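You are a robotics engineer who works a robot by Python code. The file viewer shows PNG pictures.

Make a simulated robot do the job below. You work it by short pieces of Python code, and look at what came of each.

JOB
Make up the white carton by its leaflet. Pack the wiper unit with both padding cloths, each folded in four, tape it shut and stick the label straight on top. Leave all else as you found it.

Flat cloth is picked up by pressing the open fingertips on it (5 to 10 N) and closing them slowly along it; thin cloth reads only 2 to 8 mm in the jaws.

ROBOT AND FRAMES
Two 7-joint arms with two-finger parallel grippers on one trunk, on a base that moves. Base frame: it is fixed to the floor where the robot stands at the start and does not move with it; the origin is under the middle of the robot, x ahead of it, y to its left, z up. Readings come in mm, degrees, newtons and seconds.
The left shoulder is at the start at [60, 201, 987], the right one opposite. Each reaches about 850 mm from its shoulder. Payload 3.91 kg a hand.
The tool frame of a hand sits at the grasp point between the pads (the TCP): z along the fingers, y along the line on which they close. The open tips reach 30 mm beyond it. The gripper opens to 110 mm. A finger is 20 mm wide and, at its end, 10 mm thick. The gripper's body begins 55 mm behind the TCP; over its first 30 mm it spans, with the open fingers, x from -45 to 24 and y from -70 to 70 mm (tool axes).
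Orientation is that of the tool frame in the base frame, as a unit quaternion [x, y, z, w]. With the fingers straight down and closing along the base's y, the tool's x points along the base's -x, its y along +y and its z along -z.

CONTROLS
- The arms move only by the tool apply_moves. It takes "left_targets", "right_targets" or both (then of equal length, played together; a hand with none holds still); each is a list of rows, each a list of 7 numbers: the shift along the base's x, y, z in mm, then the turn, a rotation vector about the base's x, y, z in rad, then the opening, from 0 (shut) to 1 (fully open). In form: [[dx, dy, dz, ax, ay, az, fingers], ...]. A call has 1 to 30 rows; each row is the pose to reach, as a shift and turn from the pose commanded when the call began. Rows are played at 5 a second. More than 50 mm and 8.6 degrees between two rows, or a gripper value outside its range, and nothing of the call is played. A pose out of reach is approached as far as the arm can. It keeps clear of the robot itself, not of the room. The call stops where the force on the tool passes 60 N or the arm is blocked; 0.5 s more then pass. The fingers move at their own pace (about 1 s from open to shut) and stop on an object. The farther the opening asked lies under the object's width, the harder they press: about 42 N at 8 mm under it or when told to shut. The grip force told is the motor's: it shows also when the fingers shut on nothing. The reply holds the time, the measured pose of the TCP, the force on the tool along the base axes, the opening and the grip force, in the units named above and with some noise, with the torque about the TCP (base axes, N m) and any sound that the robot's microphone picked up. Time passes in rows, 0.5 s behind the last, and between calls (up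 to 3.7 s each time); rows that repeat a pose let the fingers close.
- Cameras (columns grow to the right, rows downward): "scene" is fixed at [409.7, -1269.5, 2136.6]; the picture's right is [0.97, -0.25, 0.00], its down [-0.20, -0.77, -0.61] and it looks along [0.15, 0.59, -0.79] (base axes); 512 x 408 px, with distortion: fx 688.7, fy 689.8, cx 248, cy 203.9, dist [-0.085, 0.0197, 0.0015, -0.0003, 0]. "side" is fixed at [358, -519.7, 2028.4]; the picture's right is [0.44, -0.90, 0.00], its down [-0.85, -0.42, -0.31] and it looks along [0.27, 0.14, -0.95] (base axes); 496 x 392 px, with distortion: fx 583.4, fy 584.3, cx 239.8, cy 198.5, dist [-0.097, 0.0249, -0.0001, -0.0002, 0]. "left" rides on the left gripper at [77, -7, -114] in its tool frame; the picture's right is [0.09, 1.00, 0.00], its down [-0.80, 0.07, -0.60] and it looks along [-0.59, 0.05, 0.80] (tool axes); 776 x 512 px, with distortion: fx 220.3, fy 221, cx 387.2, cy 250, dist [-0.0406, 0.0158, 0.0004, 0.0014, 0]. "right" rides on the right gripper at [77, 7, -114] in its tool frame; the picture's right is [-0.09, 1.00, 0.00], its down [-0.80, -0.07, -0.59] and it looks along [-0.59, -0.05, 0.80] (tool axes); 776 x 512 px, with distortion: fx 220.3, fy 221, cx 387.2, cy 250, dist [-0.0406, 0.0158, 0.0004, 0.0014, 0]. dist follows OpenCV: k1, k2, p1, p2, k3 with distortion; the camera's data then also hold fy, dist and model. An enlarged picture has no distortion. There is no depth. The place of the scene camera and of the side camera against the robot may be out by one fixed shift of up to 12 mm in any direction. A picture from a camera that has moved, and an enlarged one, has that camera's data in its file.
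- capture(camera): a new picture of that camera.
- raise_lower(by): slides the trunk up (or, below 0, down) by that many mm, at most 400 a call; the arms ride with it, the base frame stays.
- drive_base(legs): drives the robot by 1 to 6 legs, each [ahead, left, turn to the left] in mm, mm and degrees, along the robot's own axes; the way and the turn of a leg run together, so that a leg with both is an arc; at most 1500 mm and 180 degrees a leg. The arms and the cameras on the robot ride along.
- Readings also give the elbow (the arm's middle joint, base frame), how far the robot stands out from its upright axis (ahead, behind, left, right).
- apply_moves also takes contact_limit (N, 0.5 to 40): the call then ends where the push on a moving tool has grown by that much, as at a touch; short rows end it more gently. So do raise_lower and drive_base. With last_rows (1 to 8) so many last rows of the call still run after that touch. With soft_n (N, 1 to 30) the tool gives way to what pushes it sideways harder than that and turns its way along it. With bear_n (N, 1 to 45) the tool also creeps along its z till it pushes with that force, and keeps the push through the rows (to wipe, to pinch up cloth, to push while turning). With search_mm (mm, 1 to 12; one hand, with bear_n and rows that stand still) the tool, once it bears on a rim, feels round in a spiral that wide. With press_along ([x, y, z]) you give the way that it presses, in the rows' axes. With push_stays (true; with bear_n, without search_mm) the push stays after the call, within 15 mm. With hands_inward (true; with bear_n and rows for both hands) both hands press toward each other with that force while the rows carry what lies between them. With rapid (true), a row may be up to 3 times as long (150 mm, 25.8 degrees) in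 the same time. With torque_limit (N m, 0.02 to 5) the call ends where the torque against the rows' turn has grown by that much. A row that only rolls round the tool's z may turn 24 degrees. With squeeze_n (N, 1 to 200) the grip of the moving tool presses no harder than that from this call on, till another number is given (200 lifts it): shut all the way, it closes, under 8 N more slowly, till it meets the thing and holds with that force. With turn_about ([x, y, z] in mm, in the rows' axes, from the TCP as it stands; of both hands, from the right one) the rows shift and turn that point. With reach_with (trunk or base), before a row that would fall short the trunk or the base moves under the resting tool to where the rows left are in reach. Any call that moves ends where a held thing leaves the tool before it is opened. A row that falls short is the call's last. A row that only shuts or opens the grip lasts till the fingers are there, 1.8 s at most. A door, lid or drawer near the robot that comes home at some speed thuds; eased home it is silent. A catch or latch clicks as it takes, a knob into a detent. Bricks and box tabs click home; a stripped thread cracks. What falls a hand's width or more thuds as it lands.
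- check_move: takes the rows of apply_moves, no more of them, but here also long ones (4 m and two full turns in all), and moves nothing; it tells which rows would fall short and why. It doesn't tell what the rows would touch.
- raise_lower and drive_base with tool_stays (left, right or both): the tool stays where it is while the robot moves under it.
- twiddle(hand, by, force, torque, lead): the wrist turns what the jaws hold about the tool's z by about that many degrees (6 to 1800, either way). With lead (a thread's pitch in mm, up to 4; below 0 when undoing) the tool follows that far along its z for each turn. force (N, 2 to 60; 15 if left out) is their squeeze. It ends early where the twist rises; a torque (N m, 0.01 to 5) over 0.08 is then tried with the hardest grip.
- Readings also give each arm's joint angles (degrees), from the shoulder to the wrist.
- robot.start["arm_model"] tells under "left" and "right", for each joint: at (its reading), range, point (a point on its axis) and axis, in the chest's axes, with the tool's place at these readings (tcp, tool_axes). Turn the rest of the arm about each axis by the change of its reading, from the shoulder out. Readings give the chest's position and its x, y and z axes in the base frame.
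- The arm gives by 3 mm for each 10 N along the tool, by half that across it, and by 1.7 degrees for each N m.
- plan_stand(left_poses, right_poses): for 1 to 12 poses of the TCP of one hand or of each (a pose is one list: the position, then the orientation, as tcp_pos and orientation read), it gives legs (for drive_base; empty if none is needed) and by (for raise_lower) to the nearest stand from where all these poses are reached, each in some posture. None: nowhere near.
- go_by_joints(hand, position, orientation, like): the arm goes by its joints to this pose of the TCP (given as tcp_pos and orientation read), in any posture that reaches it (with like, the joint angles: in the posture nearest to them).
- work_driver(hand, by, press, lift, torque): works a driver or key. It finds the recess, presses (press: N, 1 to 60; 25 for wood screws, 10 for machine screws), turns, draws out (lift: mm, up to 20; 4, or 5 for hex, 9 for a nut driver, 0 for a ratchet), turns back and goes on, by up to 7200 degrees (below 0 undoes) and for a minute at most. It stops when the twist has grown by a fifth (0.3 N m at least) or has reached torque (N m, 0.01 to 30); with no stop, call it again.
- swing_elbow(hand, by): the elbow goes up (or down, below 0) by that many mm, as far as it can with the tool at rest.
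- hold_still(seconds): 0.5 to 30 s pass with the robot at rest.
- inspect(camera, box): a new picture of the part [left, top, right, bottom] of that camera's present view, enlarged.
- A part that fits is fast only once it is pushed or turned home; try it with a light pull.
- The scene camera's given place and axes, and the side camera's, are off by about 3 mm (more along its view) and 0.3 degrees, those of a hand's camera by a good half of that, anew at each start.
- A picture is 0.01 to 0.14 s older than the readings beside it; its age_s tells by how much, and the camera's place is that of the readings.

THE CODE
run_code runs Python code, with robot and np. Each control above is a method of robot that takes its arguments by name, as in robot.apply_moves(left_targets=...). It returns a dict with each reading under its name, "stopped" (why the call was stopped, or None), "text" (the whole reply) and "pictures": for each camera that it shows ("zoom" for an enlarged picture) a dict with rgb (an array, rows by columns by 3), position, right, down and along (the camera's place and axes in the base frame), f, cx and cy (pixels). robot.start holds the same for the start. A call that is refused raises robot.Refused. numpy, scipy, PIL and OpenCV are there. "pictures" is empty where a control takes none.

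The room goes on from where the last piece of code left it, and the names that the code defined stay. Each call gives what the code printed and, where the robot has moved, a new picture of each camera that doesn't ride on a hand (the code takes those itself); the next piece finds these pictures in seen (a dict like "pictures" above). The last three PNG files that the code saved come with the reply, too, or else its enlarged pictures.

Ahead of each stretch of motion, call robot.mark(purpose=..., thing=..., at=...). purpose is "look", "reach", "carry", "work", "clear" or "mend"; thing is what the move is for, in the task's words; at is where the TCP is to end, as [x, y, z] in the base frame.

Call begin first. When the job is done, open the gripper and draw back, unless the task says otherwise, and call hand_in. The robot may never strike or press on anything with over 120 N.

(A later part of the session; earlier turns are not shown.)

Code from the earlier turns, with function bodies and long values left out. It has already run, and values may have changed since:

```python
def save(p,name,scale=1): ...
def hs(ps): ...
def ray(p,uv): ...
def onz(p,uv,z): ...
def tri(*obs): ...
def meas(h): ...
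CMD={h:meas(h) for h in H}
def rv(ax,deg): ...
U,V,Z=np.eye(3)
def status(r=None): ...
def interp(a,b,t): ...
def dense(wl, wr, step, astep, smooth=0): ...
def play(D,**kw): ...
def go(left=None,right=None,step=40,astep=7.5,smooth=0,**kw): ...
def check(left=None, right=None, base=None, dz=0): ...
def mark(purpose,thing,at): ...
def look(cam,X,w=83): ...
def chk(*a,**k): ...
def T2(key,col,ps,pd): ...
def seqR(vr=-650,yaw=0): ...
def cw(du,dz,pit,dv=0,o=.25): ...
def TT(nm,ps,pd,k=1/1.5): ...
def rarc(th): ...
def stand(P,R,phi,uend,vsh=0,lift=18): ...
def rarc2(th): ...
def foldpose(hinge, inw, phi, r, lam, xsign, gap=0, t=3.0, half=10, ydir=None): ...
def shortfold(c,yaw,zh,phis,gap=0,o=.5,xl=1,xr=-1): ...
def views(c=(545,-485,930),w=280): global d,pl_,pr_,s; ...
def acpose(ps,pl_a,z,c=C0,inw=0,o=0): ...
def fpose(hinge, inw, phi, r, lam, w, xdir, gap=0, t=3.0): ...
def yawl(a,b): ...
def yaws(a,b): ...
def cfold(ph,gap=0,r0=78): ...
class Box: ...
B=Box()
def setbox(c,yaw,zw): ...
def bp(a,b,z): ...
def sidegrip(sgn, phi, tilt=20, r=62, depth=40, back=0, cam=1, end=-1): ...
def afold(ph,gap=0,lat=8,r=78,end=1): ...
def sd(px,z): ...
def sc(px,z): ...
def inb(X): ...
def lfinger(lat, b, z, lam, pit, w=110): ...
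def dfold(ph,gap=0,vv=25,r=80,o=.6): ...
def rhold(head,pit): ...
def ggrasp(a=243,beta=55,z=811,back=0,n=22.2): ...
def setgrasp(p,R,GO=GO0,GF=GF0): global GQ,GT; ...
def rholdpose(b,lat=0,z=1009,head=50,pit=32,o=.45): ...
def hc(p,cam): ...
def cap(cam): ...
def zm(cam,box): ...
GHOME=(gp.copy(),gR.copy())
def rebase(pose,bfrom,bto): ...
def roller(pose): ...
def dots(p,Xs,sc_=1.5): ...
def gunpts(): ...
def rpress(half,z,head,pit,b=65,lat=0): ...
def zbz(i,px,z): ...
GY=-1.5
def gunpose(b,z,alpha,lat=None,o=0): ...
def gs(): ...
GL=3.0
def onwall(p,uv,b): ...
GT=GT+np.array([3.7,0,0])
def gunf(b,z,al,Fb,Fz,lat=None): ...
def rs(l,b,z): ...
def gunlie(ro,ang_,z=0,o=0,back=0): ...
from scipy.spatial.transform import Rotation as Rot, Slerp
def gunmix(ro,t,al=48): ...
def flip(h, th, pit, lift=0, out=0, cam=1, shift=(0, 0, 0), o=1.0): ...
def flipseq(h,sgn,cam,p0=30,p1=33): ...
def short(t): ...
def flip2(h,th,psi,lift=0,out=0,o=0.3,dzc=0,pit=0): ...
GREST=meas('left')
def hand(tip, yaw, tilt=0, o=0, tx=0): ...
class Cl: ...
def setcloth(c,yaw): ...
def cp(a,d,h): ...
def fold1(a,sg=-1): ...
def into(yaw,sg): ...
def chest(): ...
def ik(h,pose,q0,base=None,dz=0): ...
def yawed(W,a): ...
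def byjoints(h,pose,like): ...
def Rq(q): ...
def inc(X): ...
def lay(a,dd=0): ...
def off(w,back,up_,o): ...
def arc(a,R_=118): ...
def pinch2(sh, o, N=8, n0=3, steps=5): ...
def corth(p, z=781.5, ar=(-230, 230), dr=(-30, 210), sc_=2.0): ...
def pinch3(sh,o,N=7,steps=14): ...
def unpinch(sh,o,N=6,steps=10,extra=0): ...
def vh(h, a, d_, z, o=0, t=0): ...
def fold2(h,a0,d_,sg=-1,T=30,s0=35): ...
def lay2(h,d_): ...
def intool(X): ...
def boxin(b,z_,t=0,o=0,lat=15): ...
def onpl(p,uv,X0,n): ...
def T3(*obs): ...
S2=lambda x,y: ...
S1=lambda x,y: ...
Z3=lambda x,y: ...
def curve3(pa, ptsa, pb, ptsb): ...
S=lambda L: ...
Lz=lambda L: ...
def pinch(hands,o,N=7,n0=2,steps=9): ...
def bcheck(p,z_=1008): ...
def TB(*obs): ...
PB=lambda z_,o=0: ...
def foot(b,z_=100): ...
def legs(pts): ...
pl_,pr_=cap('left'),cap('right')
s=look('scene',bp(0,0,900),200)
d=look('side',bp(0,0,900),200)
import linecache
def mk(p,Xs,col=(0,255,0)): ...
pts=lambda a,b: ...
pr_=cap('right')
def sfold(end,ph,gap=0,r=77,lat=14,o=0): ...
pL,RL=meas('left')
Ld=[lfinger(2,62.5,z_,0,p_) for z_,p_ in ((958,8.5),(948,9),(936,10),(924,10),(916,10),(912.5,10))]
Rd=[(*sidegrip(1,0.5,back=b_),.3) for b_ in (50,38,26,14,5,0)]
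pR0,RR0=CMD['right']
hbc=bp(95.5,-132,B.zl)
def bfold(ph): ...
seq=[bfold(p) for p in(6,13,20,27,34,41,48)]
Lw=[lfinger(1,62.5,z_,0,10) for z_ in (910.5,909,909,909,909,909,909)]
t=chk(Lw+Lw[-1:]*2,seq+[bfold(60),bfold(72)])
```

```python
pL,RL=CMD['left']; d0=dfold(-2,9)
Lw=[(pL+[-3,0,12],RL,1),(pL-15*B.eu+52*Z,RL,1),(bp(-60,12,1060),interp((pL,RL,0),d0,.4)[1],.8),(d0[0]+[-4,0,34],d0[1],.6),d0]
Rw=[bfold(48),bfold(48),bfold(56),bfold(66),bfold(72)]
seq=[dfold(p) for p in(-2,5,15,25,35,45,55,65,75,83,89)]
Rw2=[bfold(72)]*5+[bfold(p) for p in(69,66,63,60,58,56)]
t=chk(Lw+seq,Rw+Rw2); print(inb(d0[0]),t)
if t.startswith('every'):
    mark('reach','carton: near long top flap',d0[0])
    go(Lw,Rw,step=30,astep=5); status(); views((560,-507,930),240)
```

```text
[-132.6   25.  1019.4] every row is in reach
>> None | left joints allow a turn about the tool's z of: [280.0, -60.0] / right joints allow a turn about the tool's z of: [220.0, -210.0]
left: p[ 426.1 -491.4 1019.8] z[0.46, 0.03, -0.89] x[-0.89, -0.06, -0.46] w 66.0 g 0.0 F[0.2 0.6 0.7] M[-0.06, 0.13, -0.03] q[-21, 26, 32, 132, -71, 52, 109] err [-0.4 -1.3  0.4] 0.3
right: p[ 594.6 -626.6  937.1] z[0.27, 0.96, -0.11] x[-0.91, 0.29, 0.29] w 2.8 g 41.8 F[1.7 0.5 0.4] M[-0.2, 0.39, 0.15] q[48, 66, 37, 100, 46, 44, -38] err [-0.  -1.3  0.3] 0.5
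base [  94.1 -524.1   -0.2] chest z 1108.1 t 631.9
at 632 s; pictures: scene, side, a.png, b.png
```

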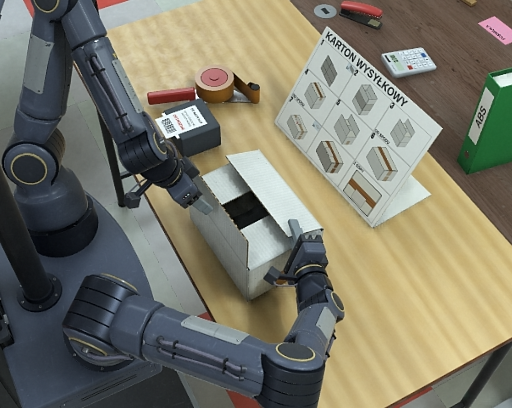

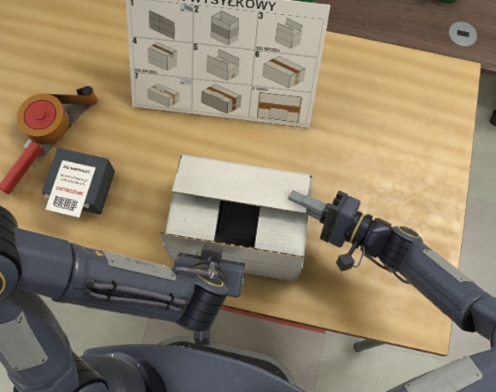

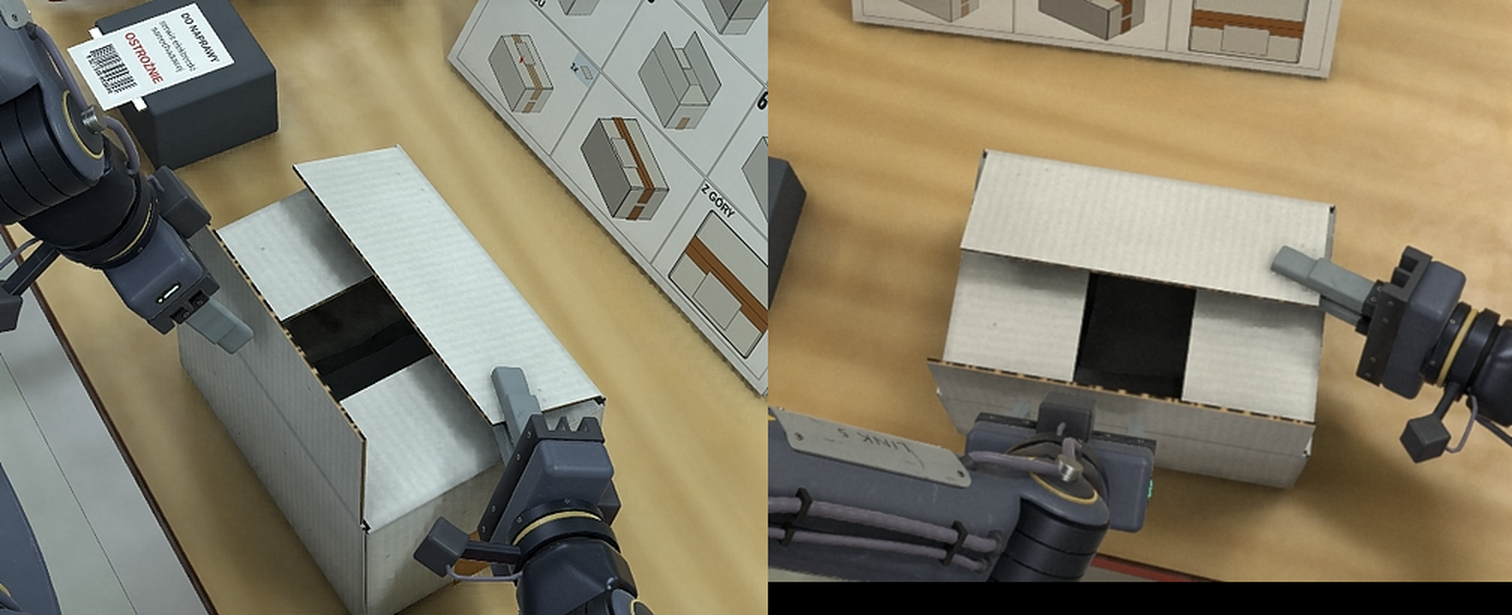

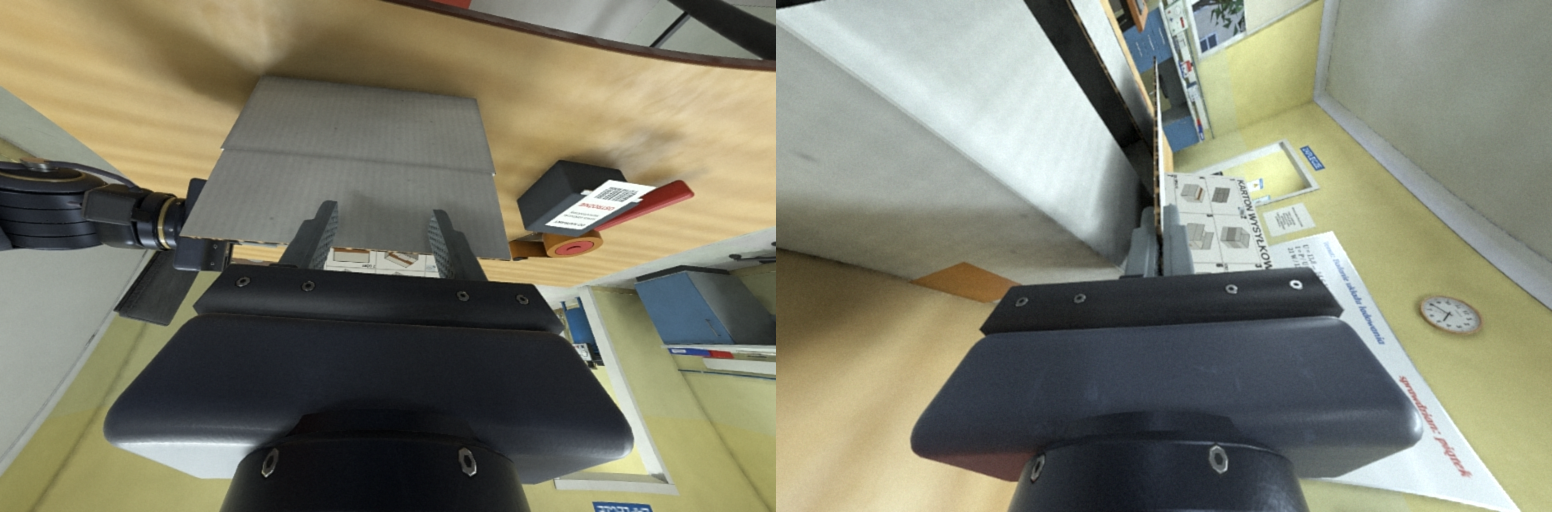

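```python
mark('work','carton: fold the near long top flap',seq[-1][0])
r=play({'left':seq,'right':Rw2},contact_limit=12); status(); views((560,-507,930),240)
print(GREST, GHOME); print(GT, GQ, GL, GY)
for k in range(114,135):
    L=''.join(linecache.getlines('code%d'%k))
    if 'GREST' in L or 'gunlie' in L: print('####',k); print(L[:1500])
```

```text
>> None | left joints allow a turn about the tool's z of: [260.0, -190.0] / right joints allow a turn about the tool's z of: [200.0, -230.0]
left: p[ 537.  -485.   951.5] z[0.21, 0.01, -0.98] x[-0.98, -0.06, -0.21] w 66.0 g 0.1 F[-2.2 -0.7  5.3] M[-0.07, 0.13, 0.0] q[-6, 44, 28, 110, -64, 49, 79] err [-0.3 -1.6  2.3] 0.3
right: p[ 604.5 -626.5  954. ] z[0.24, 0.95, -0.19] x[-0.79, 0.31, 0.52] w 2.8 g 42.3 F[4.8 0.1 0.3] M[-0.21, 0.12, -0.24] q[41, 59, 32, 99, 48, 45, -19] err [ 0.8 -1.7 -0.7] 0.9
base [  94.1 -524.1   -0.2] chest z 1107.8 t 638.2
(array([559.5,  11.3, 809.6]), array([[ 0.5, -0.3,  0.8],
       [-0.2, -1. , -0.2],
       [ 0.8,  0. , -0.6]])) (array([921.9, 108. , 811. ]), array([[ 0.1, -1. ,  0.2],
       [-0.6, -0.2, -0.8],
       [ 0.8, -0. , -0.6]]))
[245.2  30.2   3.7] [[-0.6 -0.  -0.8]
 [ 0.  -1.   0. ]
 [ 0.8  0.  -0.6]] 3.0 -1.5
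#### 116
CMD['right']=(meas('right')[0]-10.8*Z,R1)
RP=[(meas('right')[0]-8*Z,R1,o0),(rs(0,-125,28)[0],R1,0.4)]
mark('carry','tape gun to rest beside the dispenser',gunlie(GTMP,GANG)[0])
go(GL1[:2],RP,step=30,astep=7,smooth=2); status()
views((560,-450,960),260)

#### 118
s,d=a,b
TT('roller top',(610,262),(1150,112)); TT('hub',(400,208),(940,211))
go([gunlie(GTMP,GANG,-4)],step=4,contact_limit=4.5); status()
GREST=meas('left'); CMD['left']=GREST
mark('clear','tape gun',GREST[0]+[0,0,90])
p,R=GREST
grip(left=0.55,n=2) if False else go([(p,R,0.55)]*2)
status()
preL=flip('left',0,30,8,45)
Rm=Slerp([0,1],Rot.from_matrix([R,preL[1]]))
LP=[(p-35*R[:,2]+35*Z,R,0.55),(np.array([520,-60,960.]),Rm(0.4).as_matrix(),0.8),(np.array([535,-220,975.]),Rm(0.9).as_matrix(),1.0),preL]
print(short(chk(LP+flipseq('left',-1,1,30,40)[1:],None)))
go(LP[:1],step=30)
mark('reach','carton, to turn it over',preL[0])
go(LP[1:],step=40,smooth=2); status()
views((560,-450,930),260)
at 638 s; pictures: scene, side, a.png, b.png
```

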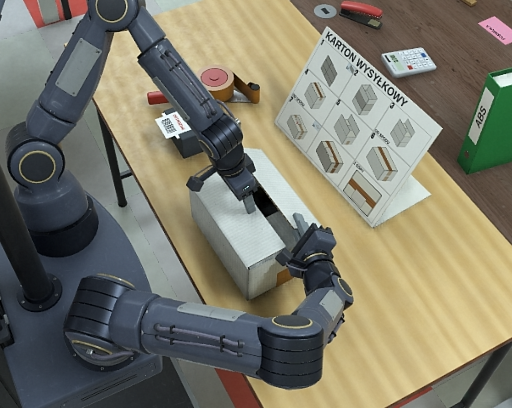

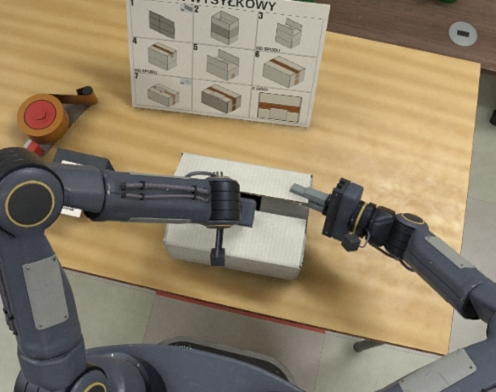

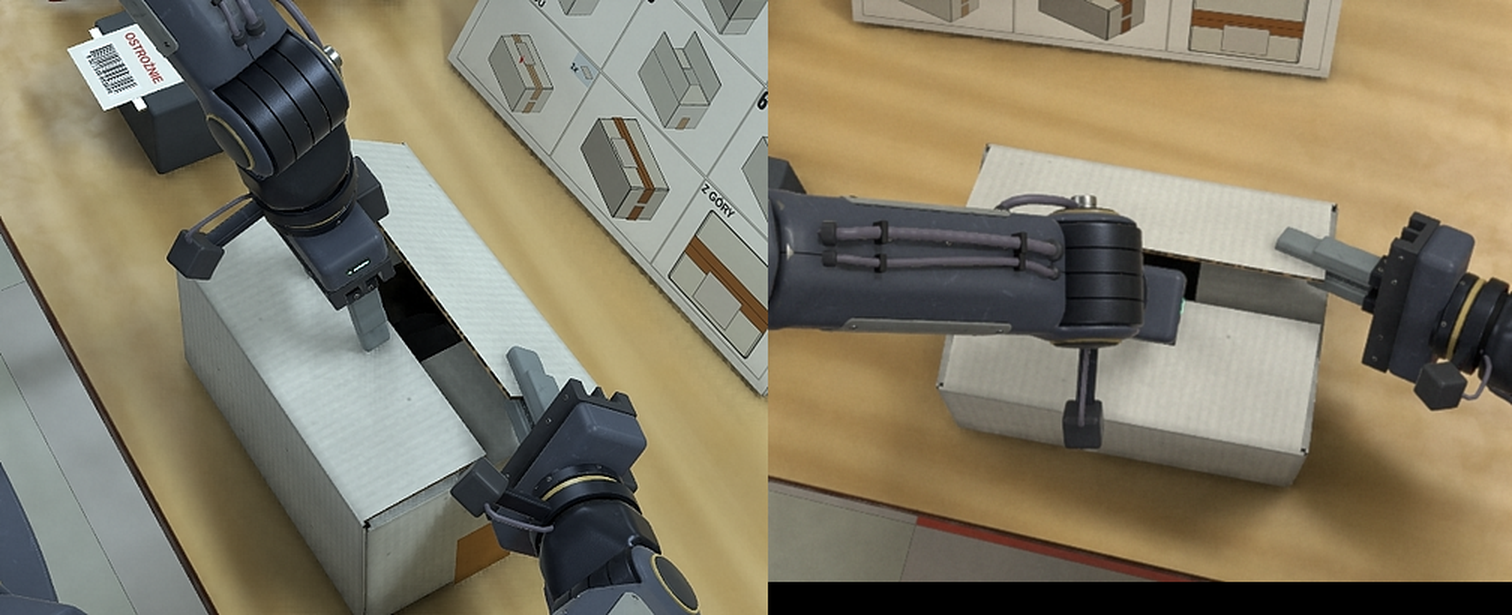

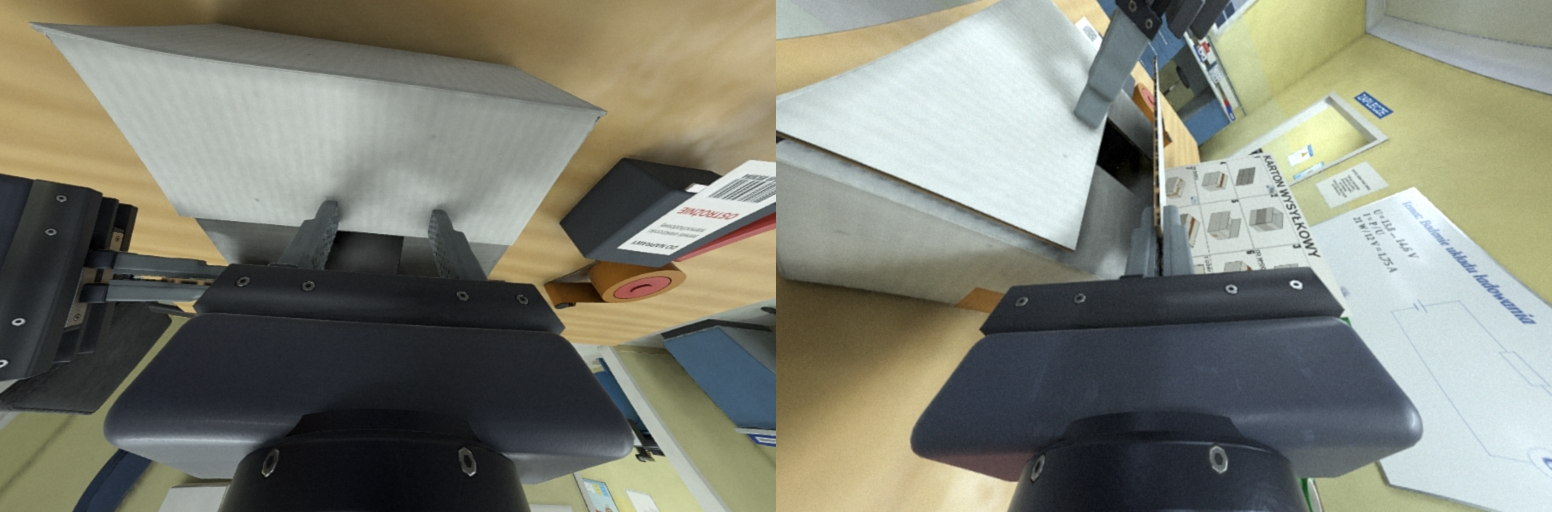

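```python
import linecache
import inspect as _i
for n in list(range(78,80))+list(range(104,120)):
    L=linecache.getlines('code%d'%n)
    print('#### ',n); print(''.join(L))
status(); views((560,-507,930),220)
```

```text
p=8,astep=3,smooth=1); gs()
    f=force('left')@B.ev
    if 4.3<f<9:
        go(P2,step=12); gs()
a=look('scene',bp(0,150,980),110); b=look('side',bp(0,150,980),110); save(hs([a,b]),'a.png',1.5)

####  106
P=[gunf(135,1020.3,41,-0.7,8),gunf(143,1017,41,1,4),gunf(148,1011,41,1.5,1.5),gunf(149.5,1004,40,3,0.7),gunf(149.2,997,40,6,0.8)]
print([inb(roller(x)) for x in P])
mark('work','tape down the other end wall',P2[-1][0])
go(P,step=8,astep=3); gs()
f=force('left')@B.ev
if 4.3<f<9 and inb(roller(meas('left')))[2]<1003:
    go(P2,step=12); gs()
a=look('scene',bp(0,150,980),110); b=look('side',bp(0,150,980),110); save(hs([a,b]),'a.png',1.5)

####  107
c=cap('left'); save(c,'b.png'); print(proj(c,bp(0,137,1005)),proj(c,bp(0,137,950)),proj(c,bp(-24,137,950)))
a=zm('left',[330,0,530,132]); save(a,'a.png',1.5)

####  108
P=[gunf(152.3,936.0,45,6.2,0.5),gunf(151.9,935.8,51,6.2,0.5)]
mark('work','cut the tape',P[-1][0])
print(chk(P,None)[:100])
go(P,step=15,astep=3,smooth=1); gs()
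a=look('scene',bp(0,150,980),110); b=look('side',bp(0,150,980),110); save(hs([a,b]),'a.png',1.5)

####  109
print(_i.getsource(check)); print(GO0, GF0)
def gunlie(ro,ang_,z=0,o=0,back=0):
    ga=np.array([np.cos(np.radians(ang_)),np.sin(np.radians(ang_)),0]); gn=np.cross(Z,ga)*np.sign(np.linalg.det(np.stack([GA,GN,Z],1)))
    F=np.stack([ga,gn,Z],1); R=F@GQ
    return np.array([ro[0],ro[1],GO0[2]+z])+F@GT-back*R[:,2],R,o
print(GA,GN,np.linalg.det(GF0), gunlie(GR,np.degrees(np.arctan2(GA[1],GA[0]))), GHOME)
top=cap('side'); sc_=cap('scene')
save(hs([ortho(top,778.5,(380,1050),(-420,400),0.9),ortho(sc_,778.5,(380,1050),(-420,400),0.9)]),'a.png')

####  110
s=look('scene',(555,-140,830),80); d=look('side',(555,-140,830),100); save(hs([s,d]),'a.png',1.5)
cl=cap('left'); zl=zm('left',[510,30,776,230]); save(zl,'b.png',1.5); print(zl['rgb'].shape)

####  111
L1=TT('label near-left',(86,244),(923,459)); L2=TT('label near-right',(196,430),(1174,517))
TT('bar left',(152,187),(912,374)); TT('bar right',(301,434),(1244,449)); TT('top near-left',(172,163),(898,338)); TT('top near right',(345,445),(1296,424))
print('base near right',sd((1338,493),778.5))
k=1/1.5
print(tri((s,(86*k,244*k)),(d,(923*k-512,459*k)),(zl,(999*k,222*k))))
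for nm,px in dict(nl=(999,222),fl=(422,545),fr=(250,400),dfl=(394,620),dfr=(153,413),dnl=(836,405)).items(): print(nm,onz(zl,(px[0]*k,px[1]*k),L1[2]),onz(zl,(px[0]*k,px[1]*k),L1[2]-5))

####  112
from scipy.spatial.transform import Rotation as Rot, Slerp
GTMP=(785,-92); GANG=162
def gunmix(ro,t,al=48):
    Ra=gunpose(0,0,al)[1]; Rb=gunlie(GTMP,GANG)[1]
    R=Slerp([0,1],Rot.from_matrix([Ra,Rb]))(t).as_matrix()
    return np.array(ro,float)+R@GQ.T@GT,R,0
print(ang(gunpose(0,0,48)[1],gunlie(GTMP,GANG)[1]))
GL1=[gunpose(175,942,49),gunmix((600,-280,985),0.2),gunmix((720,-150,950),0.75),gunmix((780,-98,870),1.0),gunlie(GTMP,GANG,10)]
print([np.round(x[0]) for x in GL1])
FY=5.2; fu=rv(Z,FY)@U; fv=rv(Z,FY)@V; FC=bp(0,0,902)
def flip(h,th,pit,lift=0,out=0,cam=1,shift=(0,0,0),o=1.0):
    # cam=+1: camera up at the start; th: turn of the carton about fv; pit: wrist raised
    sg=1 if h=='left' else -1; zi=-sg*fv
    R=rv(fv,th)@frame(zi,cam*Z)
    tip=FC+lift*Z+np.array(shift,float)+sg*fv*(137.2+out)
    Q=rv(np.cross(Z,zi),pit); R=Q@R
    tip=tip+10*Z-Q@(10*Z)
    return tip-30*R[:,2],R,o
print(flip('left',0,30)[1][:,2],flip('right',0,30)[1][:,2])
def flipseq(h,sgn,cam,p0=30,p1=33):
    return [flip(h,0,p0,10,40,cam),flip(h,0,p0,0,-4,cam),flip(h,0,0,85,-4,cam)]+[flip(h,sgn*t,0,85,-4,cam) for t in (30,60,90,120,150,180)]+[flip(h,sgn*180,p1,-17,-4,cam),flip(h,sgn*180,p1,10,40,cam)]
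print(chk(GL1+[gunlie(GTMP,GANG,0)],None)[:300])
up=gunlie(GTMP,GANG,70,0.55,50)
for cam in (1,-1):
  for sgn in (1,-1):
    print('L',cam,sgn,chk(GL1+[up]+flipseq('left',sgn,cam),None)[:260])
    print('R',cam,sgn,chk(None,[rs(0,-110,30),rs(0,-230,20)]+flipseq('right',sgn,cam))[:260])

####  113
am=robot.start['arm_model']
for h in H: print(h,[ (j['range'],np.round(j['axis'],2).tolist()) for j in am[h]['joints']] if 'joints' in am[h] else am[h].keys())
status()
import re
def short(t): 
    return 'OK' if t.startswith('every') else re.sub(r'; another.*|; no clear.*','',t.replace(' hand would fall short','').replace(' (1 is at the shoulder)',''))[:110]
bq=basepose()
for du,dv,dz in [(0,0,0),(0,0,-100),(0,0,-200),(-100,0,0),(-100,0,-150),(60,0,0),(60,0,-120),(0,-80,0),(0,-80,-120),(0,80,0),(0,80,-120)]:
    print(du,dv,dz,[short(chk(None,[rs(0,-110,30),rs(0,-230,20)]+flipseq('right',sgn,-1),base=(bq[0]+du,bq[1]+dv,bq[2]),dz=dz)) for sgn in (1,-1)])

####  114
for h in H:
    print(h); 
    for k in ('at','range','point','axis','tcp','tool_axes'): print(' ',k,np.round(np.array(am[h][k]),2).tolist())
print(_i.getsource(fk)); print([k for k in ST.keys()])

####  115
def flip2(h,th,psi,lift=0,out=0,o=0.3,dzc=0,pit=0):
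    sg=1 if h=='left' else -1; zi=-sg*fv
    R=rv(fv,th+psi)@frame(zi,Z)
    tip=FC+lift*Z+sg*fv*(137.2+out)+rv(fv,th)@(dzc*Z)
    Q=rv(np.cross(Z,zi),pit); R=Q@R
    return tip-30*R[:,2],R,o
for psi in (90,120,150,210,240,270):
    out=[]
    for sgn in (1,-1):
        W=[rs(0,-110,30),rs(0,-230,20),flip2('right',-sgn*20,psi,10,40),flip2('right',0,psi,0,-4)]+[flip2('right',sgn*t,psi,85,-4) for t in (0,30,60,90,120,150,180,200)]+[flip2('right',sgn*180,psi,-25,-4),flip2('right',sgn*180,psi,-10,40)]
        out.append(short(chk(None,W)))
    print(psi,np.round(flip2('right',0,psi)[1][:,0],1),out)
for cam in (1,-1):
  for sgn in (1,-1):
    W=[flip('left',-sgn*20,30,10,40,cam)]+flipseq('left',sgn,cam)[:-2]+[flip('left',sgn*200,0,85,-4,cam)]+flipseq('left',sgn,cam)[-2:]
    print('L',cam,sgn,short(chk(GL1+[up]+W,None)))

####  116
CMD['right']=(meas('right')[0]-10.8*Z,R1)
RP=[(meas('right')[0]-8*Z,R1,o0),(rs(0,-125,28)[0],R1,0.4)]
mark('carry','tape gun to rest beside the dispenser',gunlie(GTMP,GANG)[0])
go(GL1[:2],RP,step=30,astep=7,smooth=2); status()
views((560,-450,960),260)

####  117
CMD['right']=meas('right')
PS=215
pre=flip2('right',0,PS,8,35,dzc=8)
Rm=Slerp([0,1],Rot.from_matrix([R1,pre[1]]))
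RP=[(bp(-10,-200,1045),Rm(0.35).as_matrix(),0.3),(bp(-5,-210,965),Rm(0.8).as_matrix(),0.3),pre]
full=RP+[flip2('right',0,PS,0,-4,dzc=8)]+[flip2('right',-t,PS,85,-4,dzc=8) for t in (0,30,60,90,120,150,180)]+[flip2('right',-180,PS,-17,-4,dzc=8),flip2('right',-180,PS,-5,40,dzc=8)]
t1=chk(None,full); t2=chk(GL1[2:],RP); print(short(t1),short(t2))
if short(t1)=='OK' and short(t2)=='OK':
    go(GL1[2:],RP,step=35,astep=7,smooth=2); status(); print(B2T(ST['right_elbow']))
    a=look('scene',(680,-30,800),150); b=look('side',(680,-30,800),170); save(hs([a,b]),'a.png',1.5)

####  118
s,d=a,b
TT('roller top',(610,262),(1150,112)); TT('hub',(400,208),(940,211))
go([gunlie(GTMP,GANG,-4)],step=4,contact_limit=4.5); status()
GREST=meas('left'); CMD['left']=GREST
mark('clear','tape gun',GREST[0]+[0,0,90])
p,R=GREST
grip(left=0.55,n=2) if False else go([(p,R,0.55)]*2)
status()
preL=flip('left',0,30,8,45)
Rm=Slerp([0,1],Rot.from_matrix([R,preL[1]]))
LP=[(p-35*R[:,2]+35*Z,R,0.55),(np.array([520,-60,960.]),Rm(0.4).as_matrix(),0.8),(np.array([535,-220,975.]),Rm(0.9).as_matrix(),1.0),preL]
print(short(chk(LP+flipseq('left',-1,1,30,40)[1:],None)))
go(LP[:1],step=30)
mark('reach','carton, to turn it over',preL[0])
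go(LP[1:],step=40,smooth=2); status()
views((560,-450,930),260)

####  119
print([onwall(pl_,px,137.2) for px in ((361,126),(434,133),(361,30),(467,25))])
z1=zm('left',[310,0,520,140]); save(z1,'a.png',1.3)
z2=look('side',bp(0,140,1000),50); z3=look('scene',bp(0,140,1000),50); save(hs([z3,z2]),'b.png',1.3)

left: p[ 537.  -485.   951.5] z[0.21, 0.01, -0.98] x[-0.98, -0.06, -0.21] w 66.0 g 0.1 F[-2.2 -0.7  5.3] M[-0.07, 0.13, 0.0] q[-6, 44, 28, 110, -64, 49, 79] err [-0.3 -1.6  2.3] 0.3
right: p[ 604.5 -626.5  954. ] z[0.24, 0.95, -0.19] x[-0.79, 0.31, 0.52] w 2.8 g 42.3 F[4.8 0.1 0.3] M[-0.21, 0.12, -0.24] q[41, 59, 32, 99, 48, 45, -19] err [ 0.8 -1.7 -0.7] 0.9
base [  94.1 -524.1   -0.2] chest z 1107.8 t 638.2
at 638 s; pictures: a.png, b.png
```

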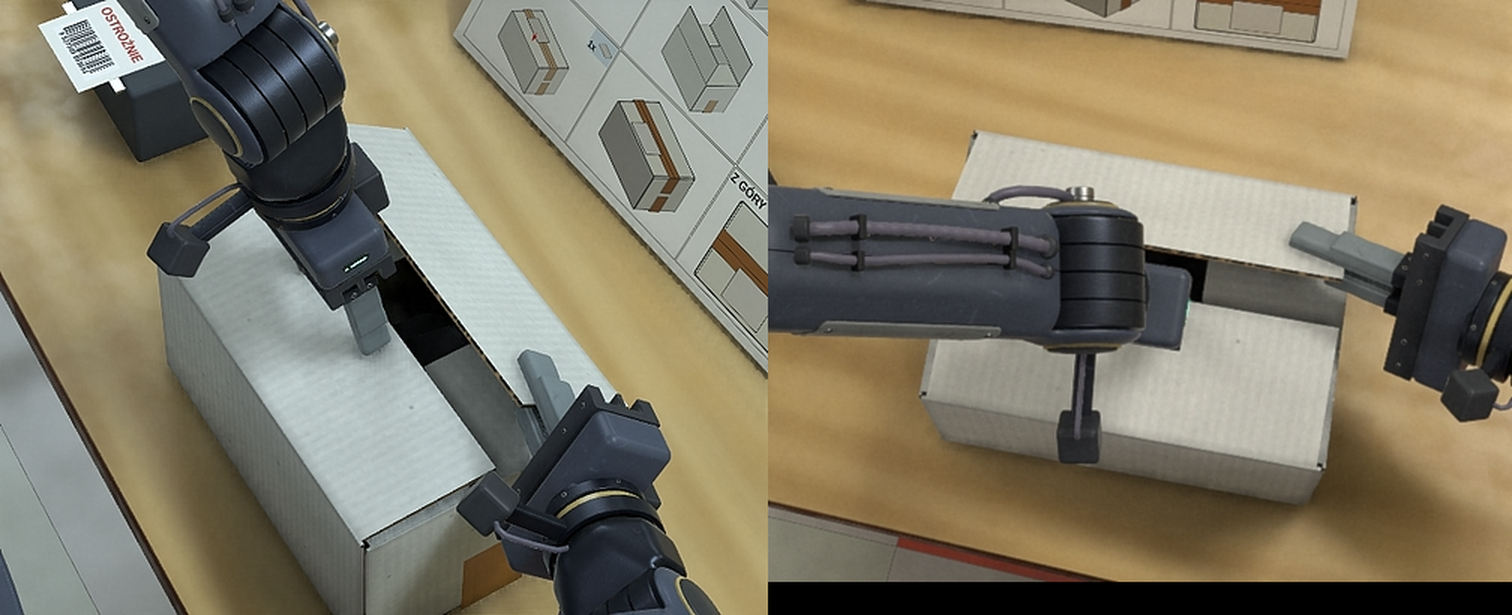

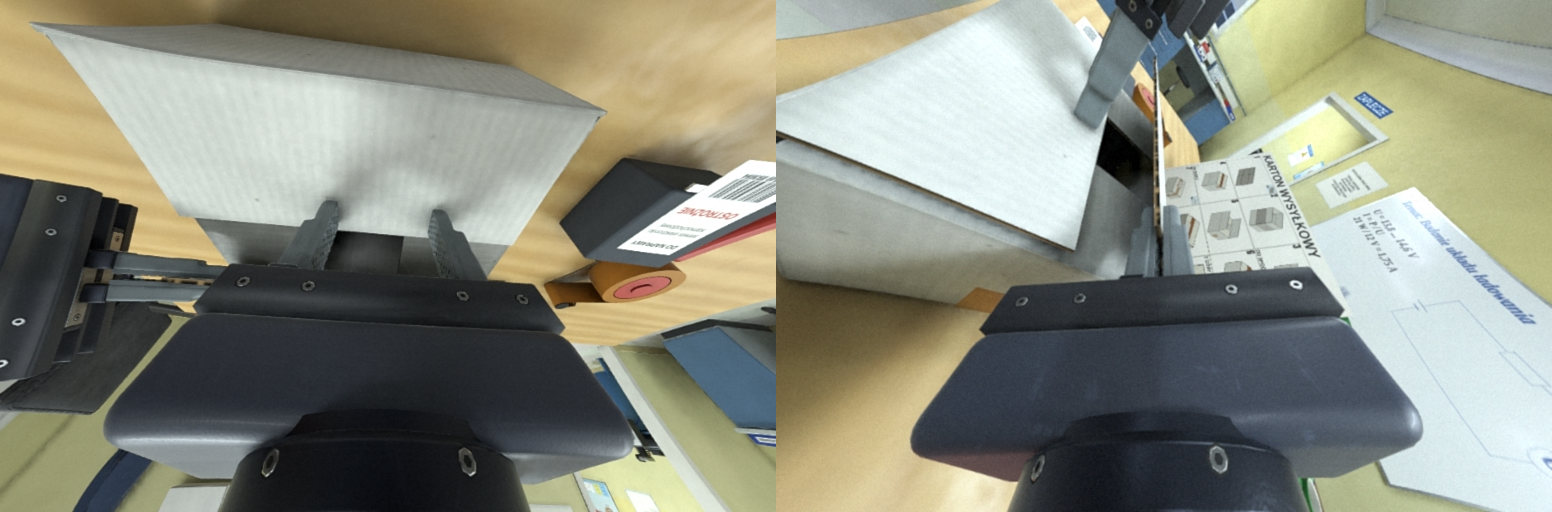

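```python
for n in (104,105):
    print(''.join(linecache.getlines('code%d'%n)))
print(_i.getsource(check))
ZTOP=916.6
p42,R42,_=bfold(40)
RW=[bfold(50),bfold(44),bfold(40),(p42,R42,.22)]+[(p42-b_*R42[:,2],R42,.25) for b_ in(15,35,55,75)]
print([np.round(x[0]) for x in RW], short(chk(None,RW)))
seq=[dfold(p,0) for p in(80,68,56,45,36,28)]+[dfold(24,12)]
print([np.round(x[0]) for x in seq]); print(np.round(seq[-1][1],2)); print(GREST)
print(GT,GQ)
```

```text
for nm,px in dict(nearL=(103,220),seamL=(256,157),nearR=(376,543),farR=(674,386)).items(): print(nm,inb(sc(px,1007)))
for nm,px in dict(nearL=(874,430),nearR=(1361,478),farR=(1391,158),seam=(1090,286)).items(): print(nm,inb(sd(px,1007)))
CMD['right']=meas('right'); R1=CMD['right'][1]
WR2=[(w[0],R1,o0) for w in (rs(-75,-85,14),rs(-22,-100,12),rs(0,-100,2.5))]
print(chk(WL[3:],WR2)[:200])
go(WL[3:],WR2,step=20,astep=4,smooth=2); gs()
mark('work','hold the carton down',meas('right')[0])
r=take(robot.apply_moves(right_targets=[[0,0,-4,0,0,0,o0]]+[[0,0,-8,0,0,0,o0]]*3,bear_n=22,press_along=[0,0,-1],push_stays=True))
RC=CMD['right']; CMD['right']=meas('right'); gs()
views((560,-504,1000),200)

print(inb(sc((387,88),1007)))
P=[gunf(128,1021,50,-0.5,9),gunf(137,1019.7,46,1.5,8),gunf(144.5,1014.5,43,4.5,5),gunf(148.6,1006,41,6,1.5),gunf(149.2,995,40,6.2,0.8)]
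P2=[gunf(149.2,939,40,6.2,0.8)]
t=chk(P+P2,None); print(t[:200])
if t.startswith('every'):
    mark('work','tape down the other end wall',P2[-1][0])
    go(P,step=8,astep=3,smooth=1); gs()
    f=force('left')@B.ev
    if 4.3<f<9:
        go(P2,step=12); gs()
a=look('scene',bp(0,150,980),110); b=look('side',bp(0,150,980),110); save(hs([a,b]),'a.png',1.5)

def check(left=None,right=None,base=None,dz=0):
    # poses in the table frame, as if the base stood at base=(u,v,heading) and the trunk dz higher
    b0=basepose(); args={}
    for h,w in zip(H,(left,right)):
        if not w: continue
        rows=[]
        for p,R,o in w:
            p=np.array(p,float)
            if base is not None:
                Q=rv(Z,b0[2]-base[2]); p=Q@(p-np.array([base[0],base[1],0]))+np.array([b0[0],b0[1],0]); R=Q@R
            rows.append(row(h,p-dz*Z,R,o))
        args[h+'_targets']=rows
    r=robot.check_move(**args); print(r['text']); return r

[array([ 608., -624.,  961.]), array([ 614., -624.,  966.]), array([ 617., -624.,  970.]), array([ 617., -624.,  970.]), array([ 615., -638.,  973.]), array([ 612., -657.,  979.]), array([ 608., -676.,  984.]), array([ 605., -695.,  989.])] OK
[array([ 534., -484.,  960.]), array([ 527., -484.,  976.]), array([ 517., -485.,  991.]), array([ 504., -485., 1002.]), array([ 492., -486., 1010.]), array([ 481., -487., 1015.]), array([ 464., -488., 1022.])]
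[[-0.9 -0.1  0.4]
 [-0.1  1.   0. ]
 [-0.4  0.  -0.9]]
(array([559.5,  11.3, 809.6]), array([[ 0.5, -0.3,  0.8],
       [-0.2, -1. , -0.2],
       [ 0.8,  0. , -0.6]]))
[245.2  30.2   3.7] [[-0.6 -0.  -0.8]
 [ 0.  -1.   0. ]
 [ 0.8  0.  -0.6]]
at 638 s; pictures: scene, side
```

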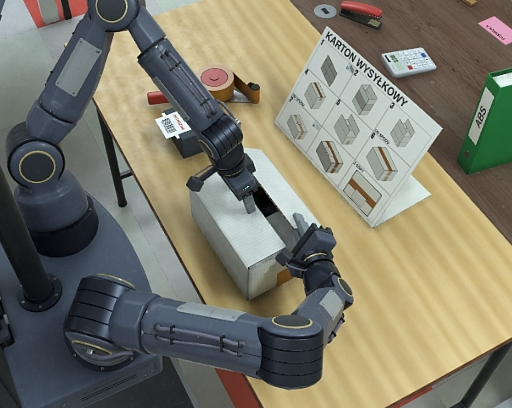

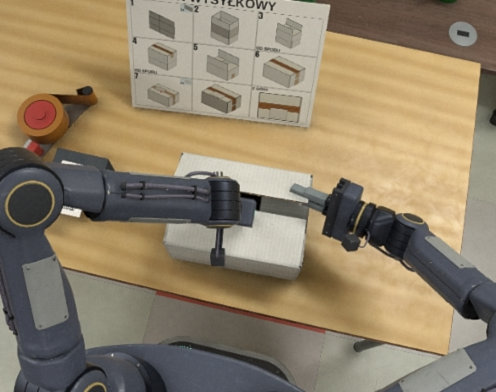

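```python
p,R=GREST
Rm=Slerp([0,1],Rot.from_matrix([seq[-1][1],R]))
LP=[(np.array([478,-400,1032.]),Rm(0.15).as_matrix(),0.58),(np.array([505,-220,1005.]),Rm(0.45).as_matrix(),0.55),(np.array([518,-50,950.]),Rm(0.85).as_matrix(),0.55),(p-35*R[:,2]+35*Z,R,0.55)]
t=short(chk(seq+LP+[(p,R,.55)],None)); print(t)
if t=='OK':
    mark('clear','carton: far long flap',RW[-1][0])
    play({'right':RW})
    mark('reach','tape gun',p)
    D=dense(seq+LP,None,32,7,smooth=2)
    play(D); status()
    views((560,-507,950),220)
    g1=look('scene',(640,-10,810),130); g2=look('side',(640,-10,810),170); save(hs([g1,g2]),'c.png',1.5)
```

```text
OK
>> None | right joints allow a turn about the tool's z of: [180.0, -250.0]
>> None | left joints allow a turn about the tool's z of: [300.0, -130.0]
left: p[531.8  18.8 865.7] z[0.78, -0.25, -0.57] x[0.55, -0.17, 0.82] w 59.8 g 0.0 F[0.6 0.5 0. ] M[-0.0, 0.16, -0.07] q[81, 49, 28, 90, 52, 34, 46] err [-0.4 -1.2  1.1] 0.3
right: p[ 604.9 -695.   989.8] z[0.17, 0.95, -0.26] x[-0.62, 0.31, 0.72] w 27.6 g 0.1 F[1.2 0.  0.5] M[-0.05, 0.05, 0.19] q[39, 49, 24, 92, 43, 61, 6] err [-0.3  0.2  0.6] 0.4
base [  94.1 -524.1   -0.2] chest z 1108.2 t 647.3
at 647 s; pictures: scene, side, a.png, b.png, c.png
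```

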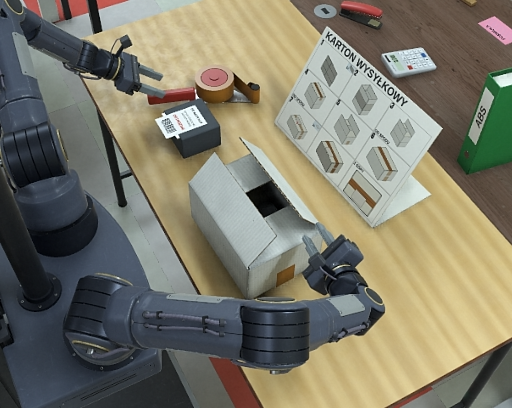

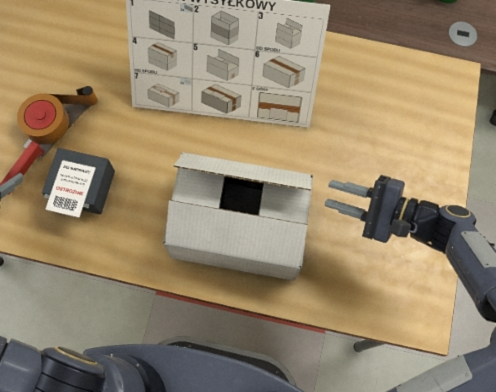

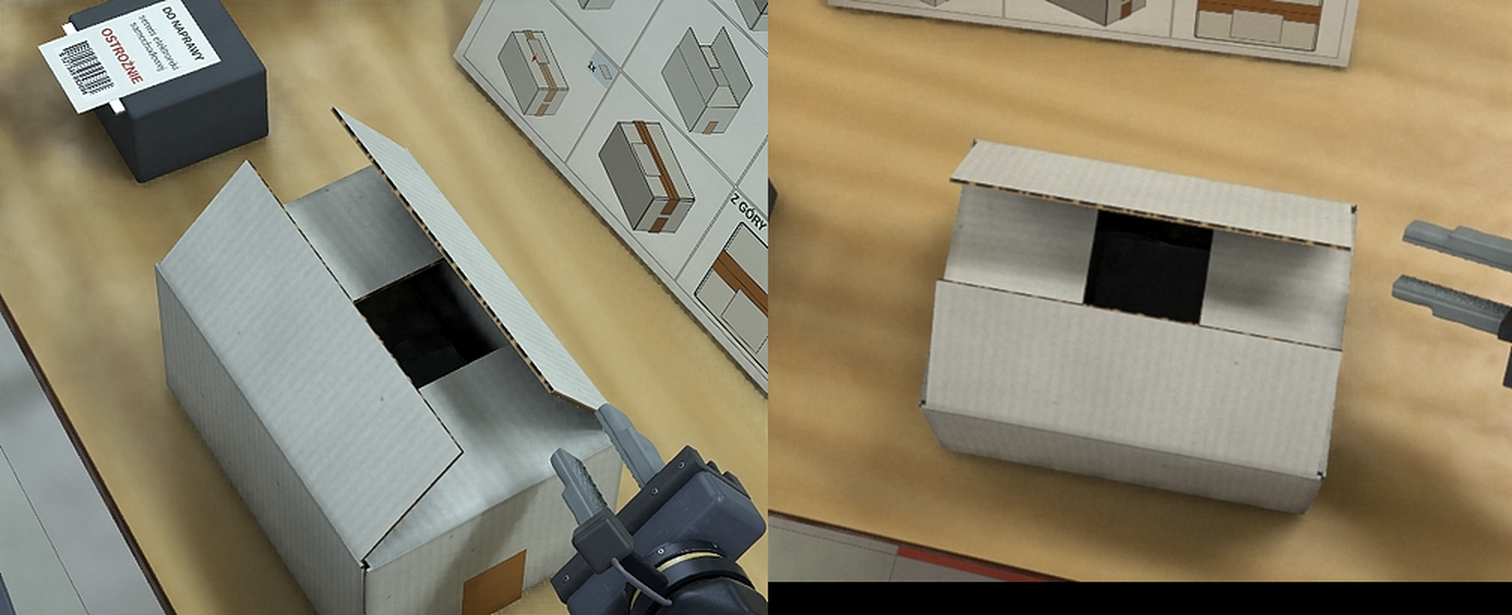

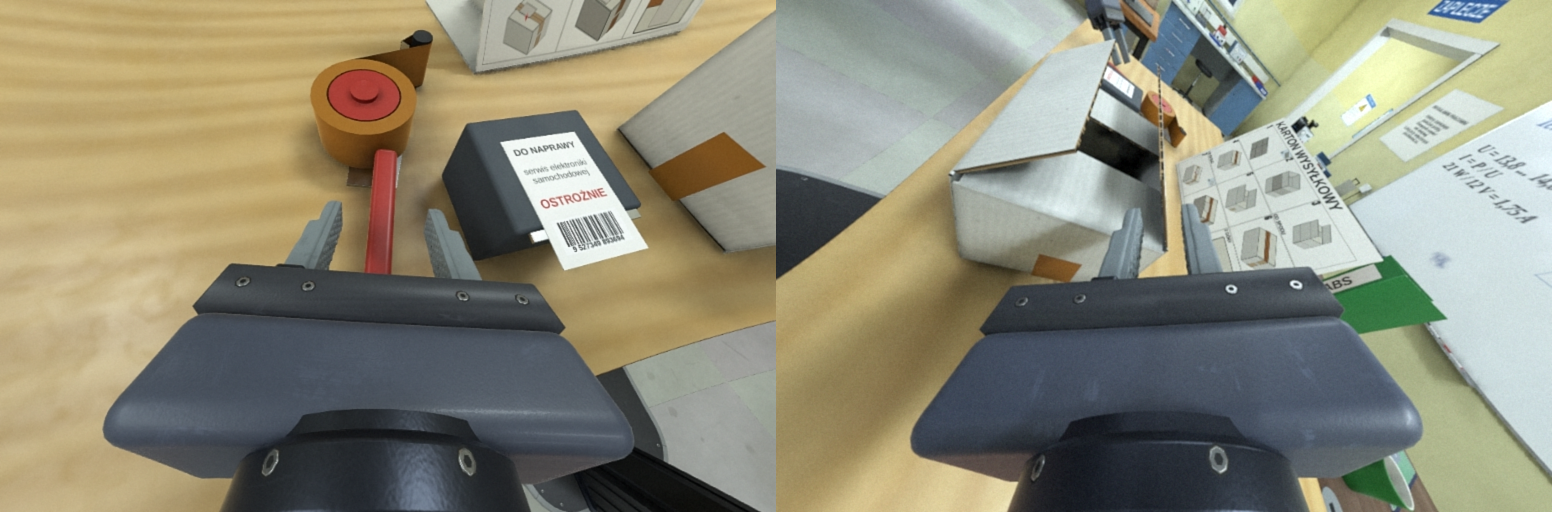

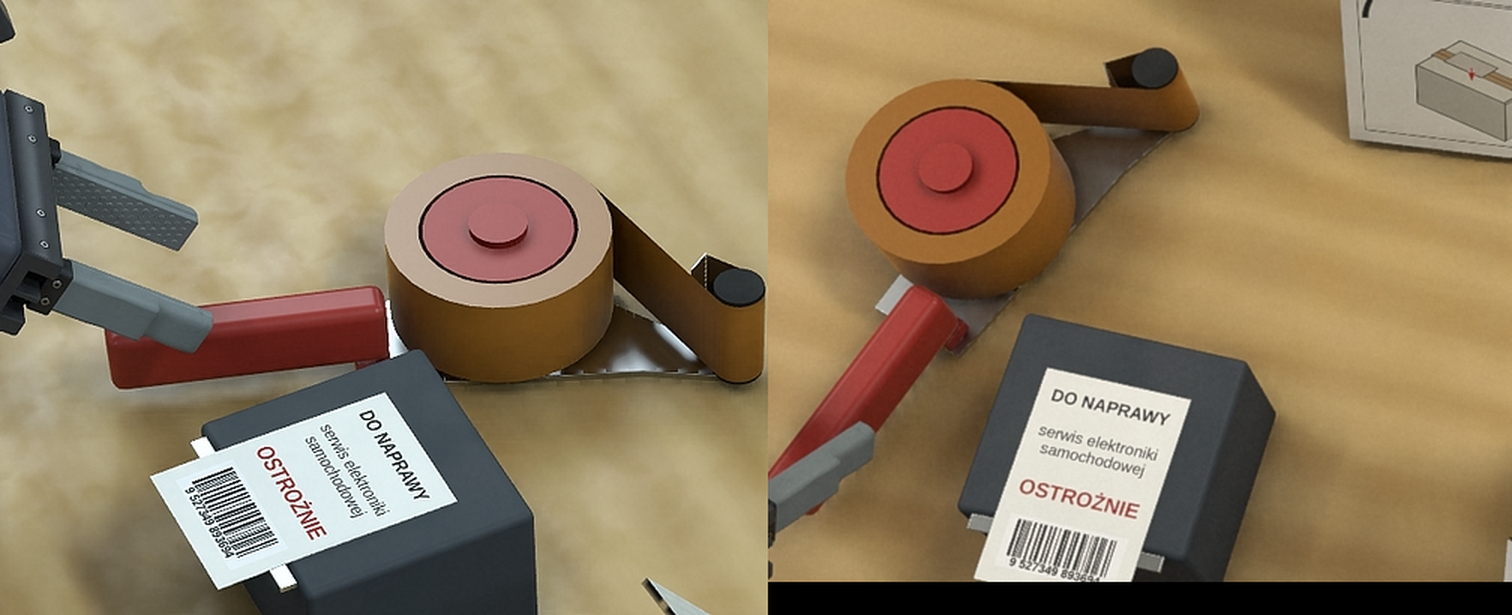

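```python
FRc=sd((1354,208),913); NRc=TT('near right',(366,567),(1322,475)); NLc=TT('near left',(158,264),(923,403)); FLc=sd((974,143),913)
print('side only',FRc,sd((1322,475),913),sd((923,403),913),FLc)
print('scene only',sc((366,567),913),sc((158,264),913))
for nm,a_,b_ in (('far tip L',(332,108),(951,180)),('far tip R',(553,391),(1352,246)),('near tip L',(247,160),(937,281)),('near tip R',(462,454),(1342,350))): print(inb(TT(nm,a_,b_)))
cs=[FRc,sd((1322,475),913),sd((923,403),913),FLc]
c_=np.mean(cs,0); yl=(yawl(cs[3],cs[0])+yawl(cs[2],cs[1]))/2; ys=(yaws(cs[1],cs[0])+yaws(cs[2],cs[3]))/2; print(c_,yl,ys)
k=1/1.5
rt,e=tri((g1,(739*k,286*k)),(g2,(1154*k-512,67*k)),(pl_,(423,36))); print('roller top',rt,e)
hb,e=tri((g1,(498*k,224*k)),(g2,(945*k-512,166*k)),(pl_,(364,88))); print('hub',hb,e)
hf,e=tri((g1,(377*k,293*k)),(g2,(928*k-512,293*k)),(pl_,(385,152))); print('handle front',hf,e)
print([onz(pl_,px,z_) for z_ in (824,827) for px in ((385,152),(377,272))])
F=GREST[1]@GQ.T; print('model roller',roller(GREST),'axis',F[:,0])
zl=zm('left',[290,20,470,290]); save(zl,'a.png',1.5)
```

```text
near right [ 473.2 -649.8  911.4] [0.1, 0.1]
near left [ 460.7 -380.   913.2] [0.3, 0.3]
side only [ 662.2 -635.3  913. ] [ 473.  -649.8  913. ] [ 461.1 -380.   913. ] [ 650.3 -365.7  913. ]
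scene only [ 472.7 -650.7  913. ] [ 460.4 -379.8  913. ]
far tip L [ 593.3 -372.9  990. ] [0.3, 0.3]
[ 41.1 131.9 990. ]
far tip R [ 606.5 -635.4  988.5] [0.7, 0.7]
[  38.3 -130.9  988.5]
near tip L [ 527.7 -380.1  980.4] [0.6, 0.6]
[-24.8 128.7 980.4]
near tip R [ 540.8 -642.9  976.3] [0.5, 0.5]
[ -27.7 -134.4  976.3]
[ 561.6 -507.7  913. ] 2.524580311671844 4.3431979728588
roller top [783.9 -96.6 834.9] [0.7, 0.7, 1.3]
hub [702.3  -7.7 837.6] [1.6, 0.9, 2.5]
handle front [636.1 -13.4 822.5] [1.7, 2.7, 1.2]
[array([635.1, -11.9, 824. ]), array([522.1,  23.5, 824. ]), array([632.5, -11. , 827. ]), array([521.4,  23.8, 827. ])]
model roller [783.7 -92.7 806.2] axis [-1.   0.3 -0. ]
at 647 s; pictures: a.png
```

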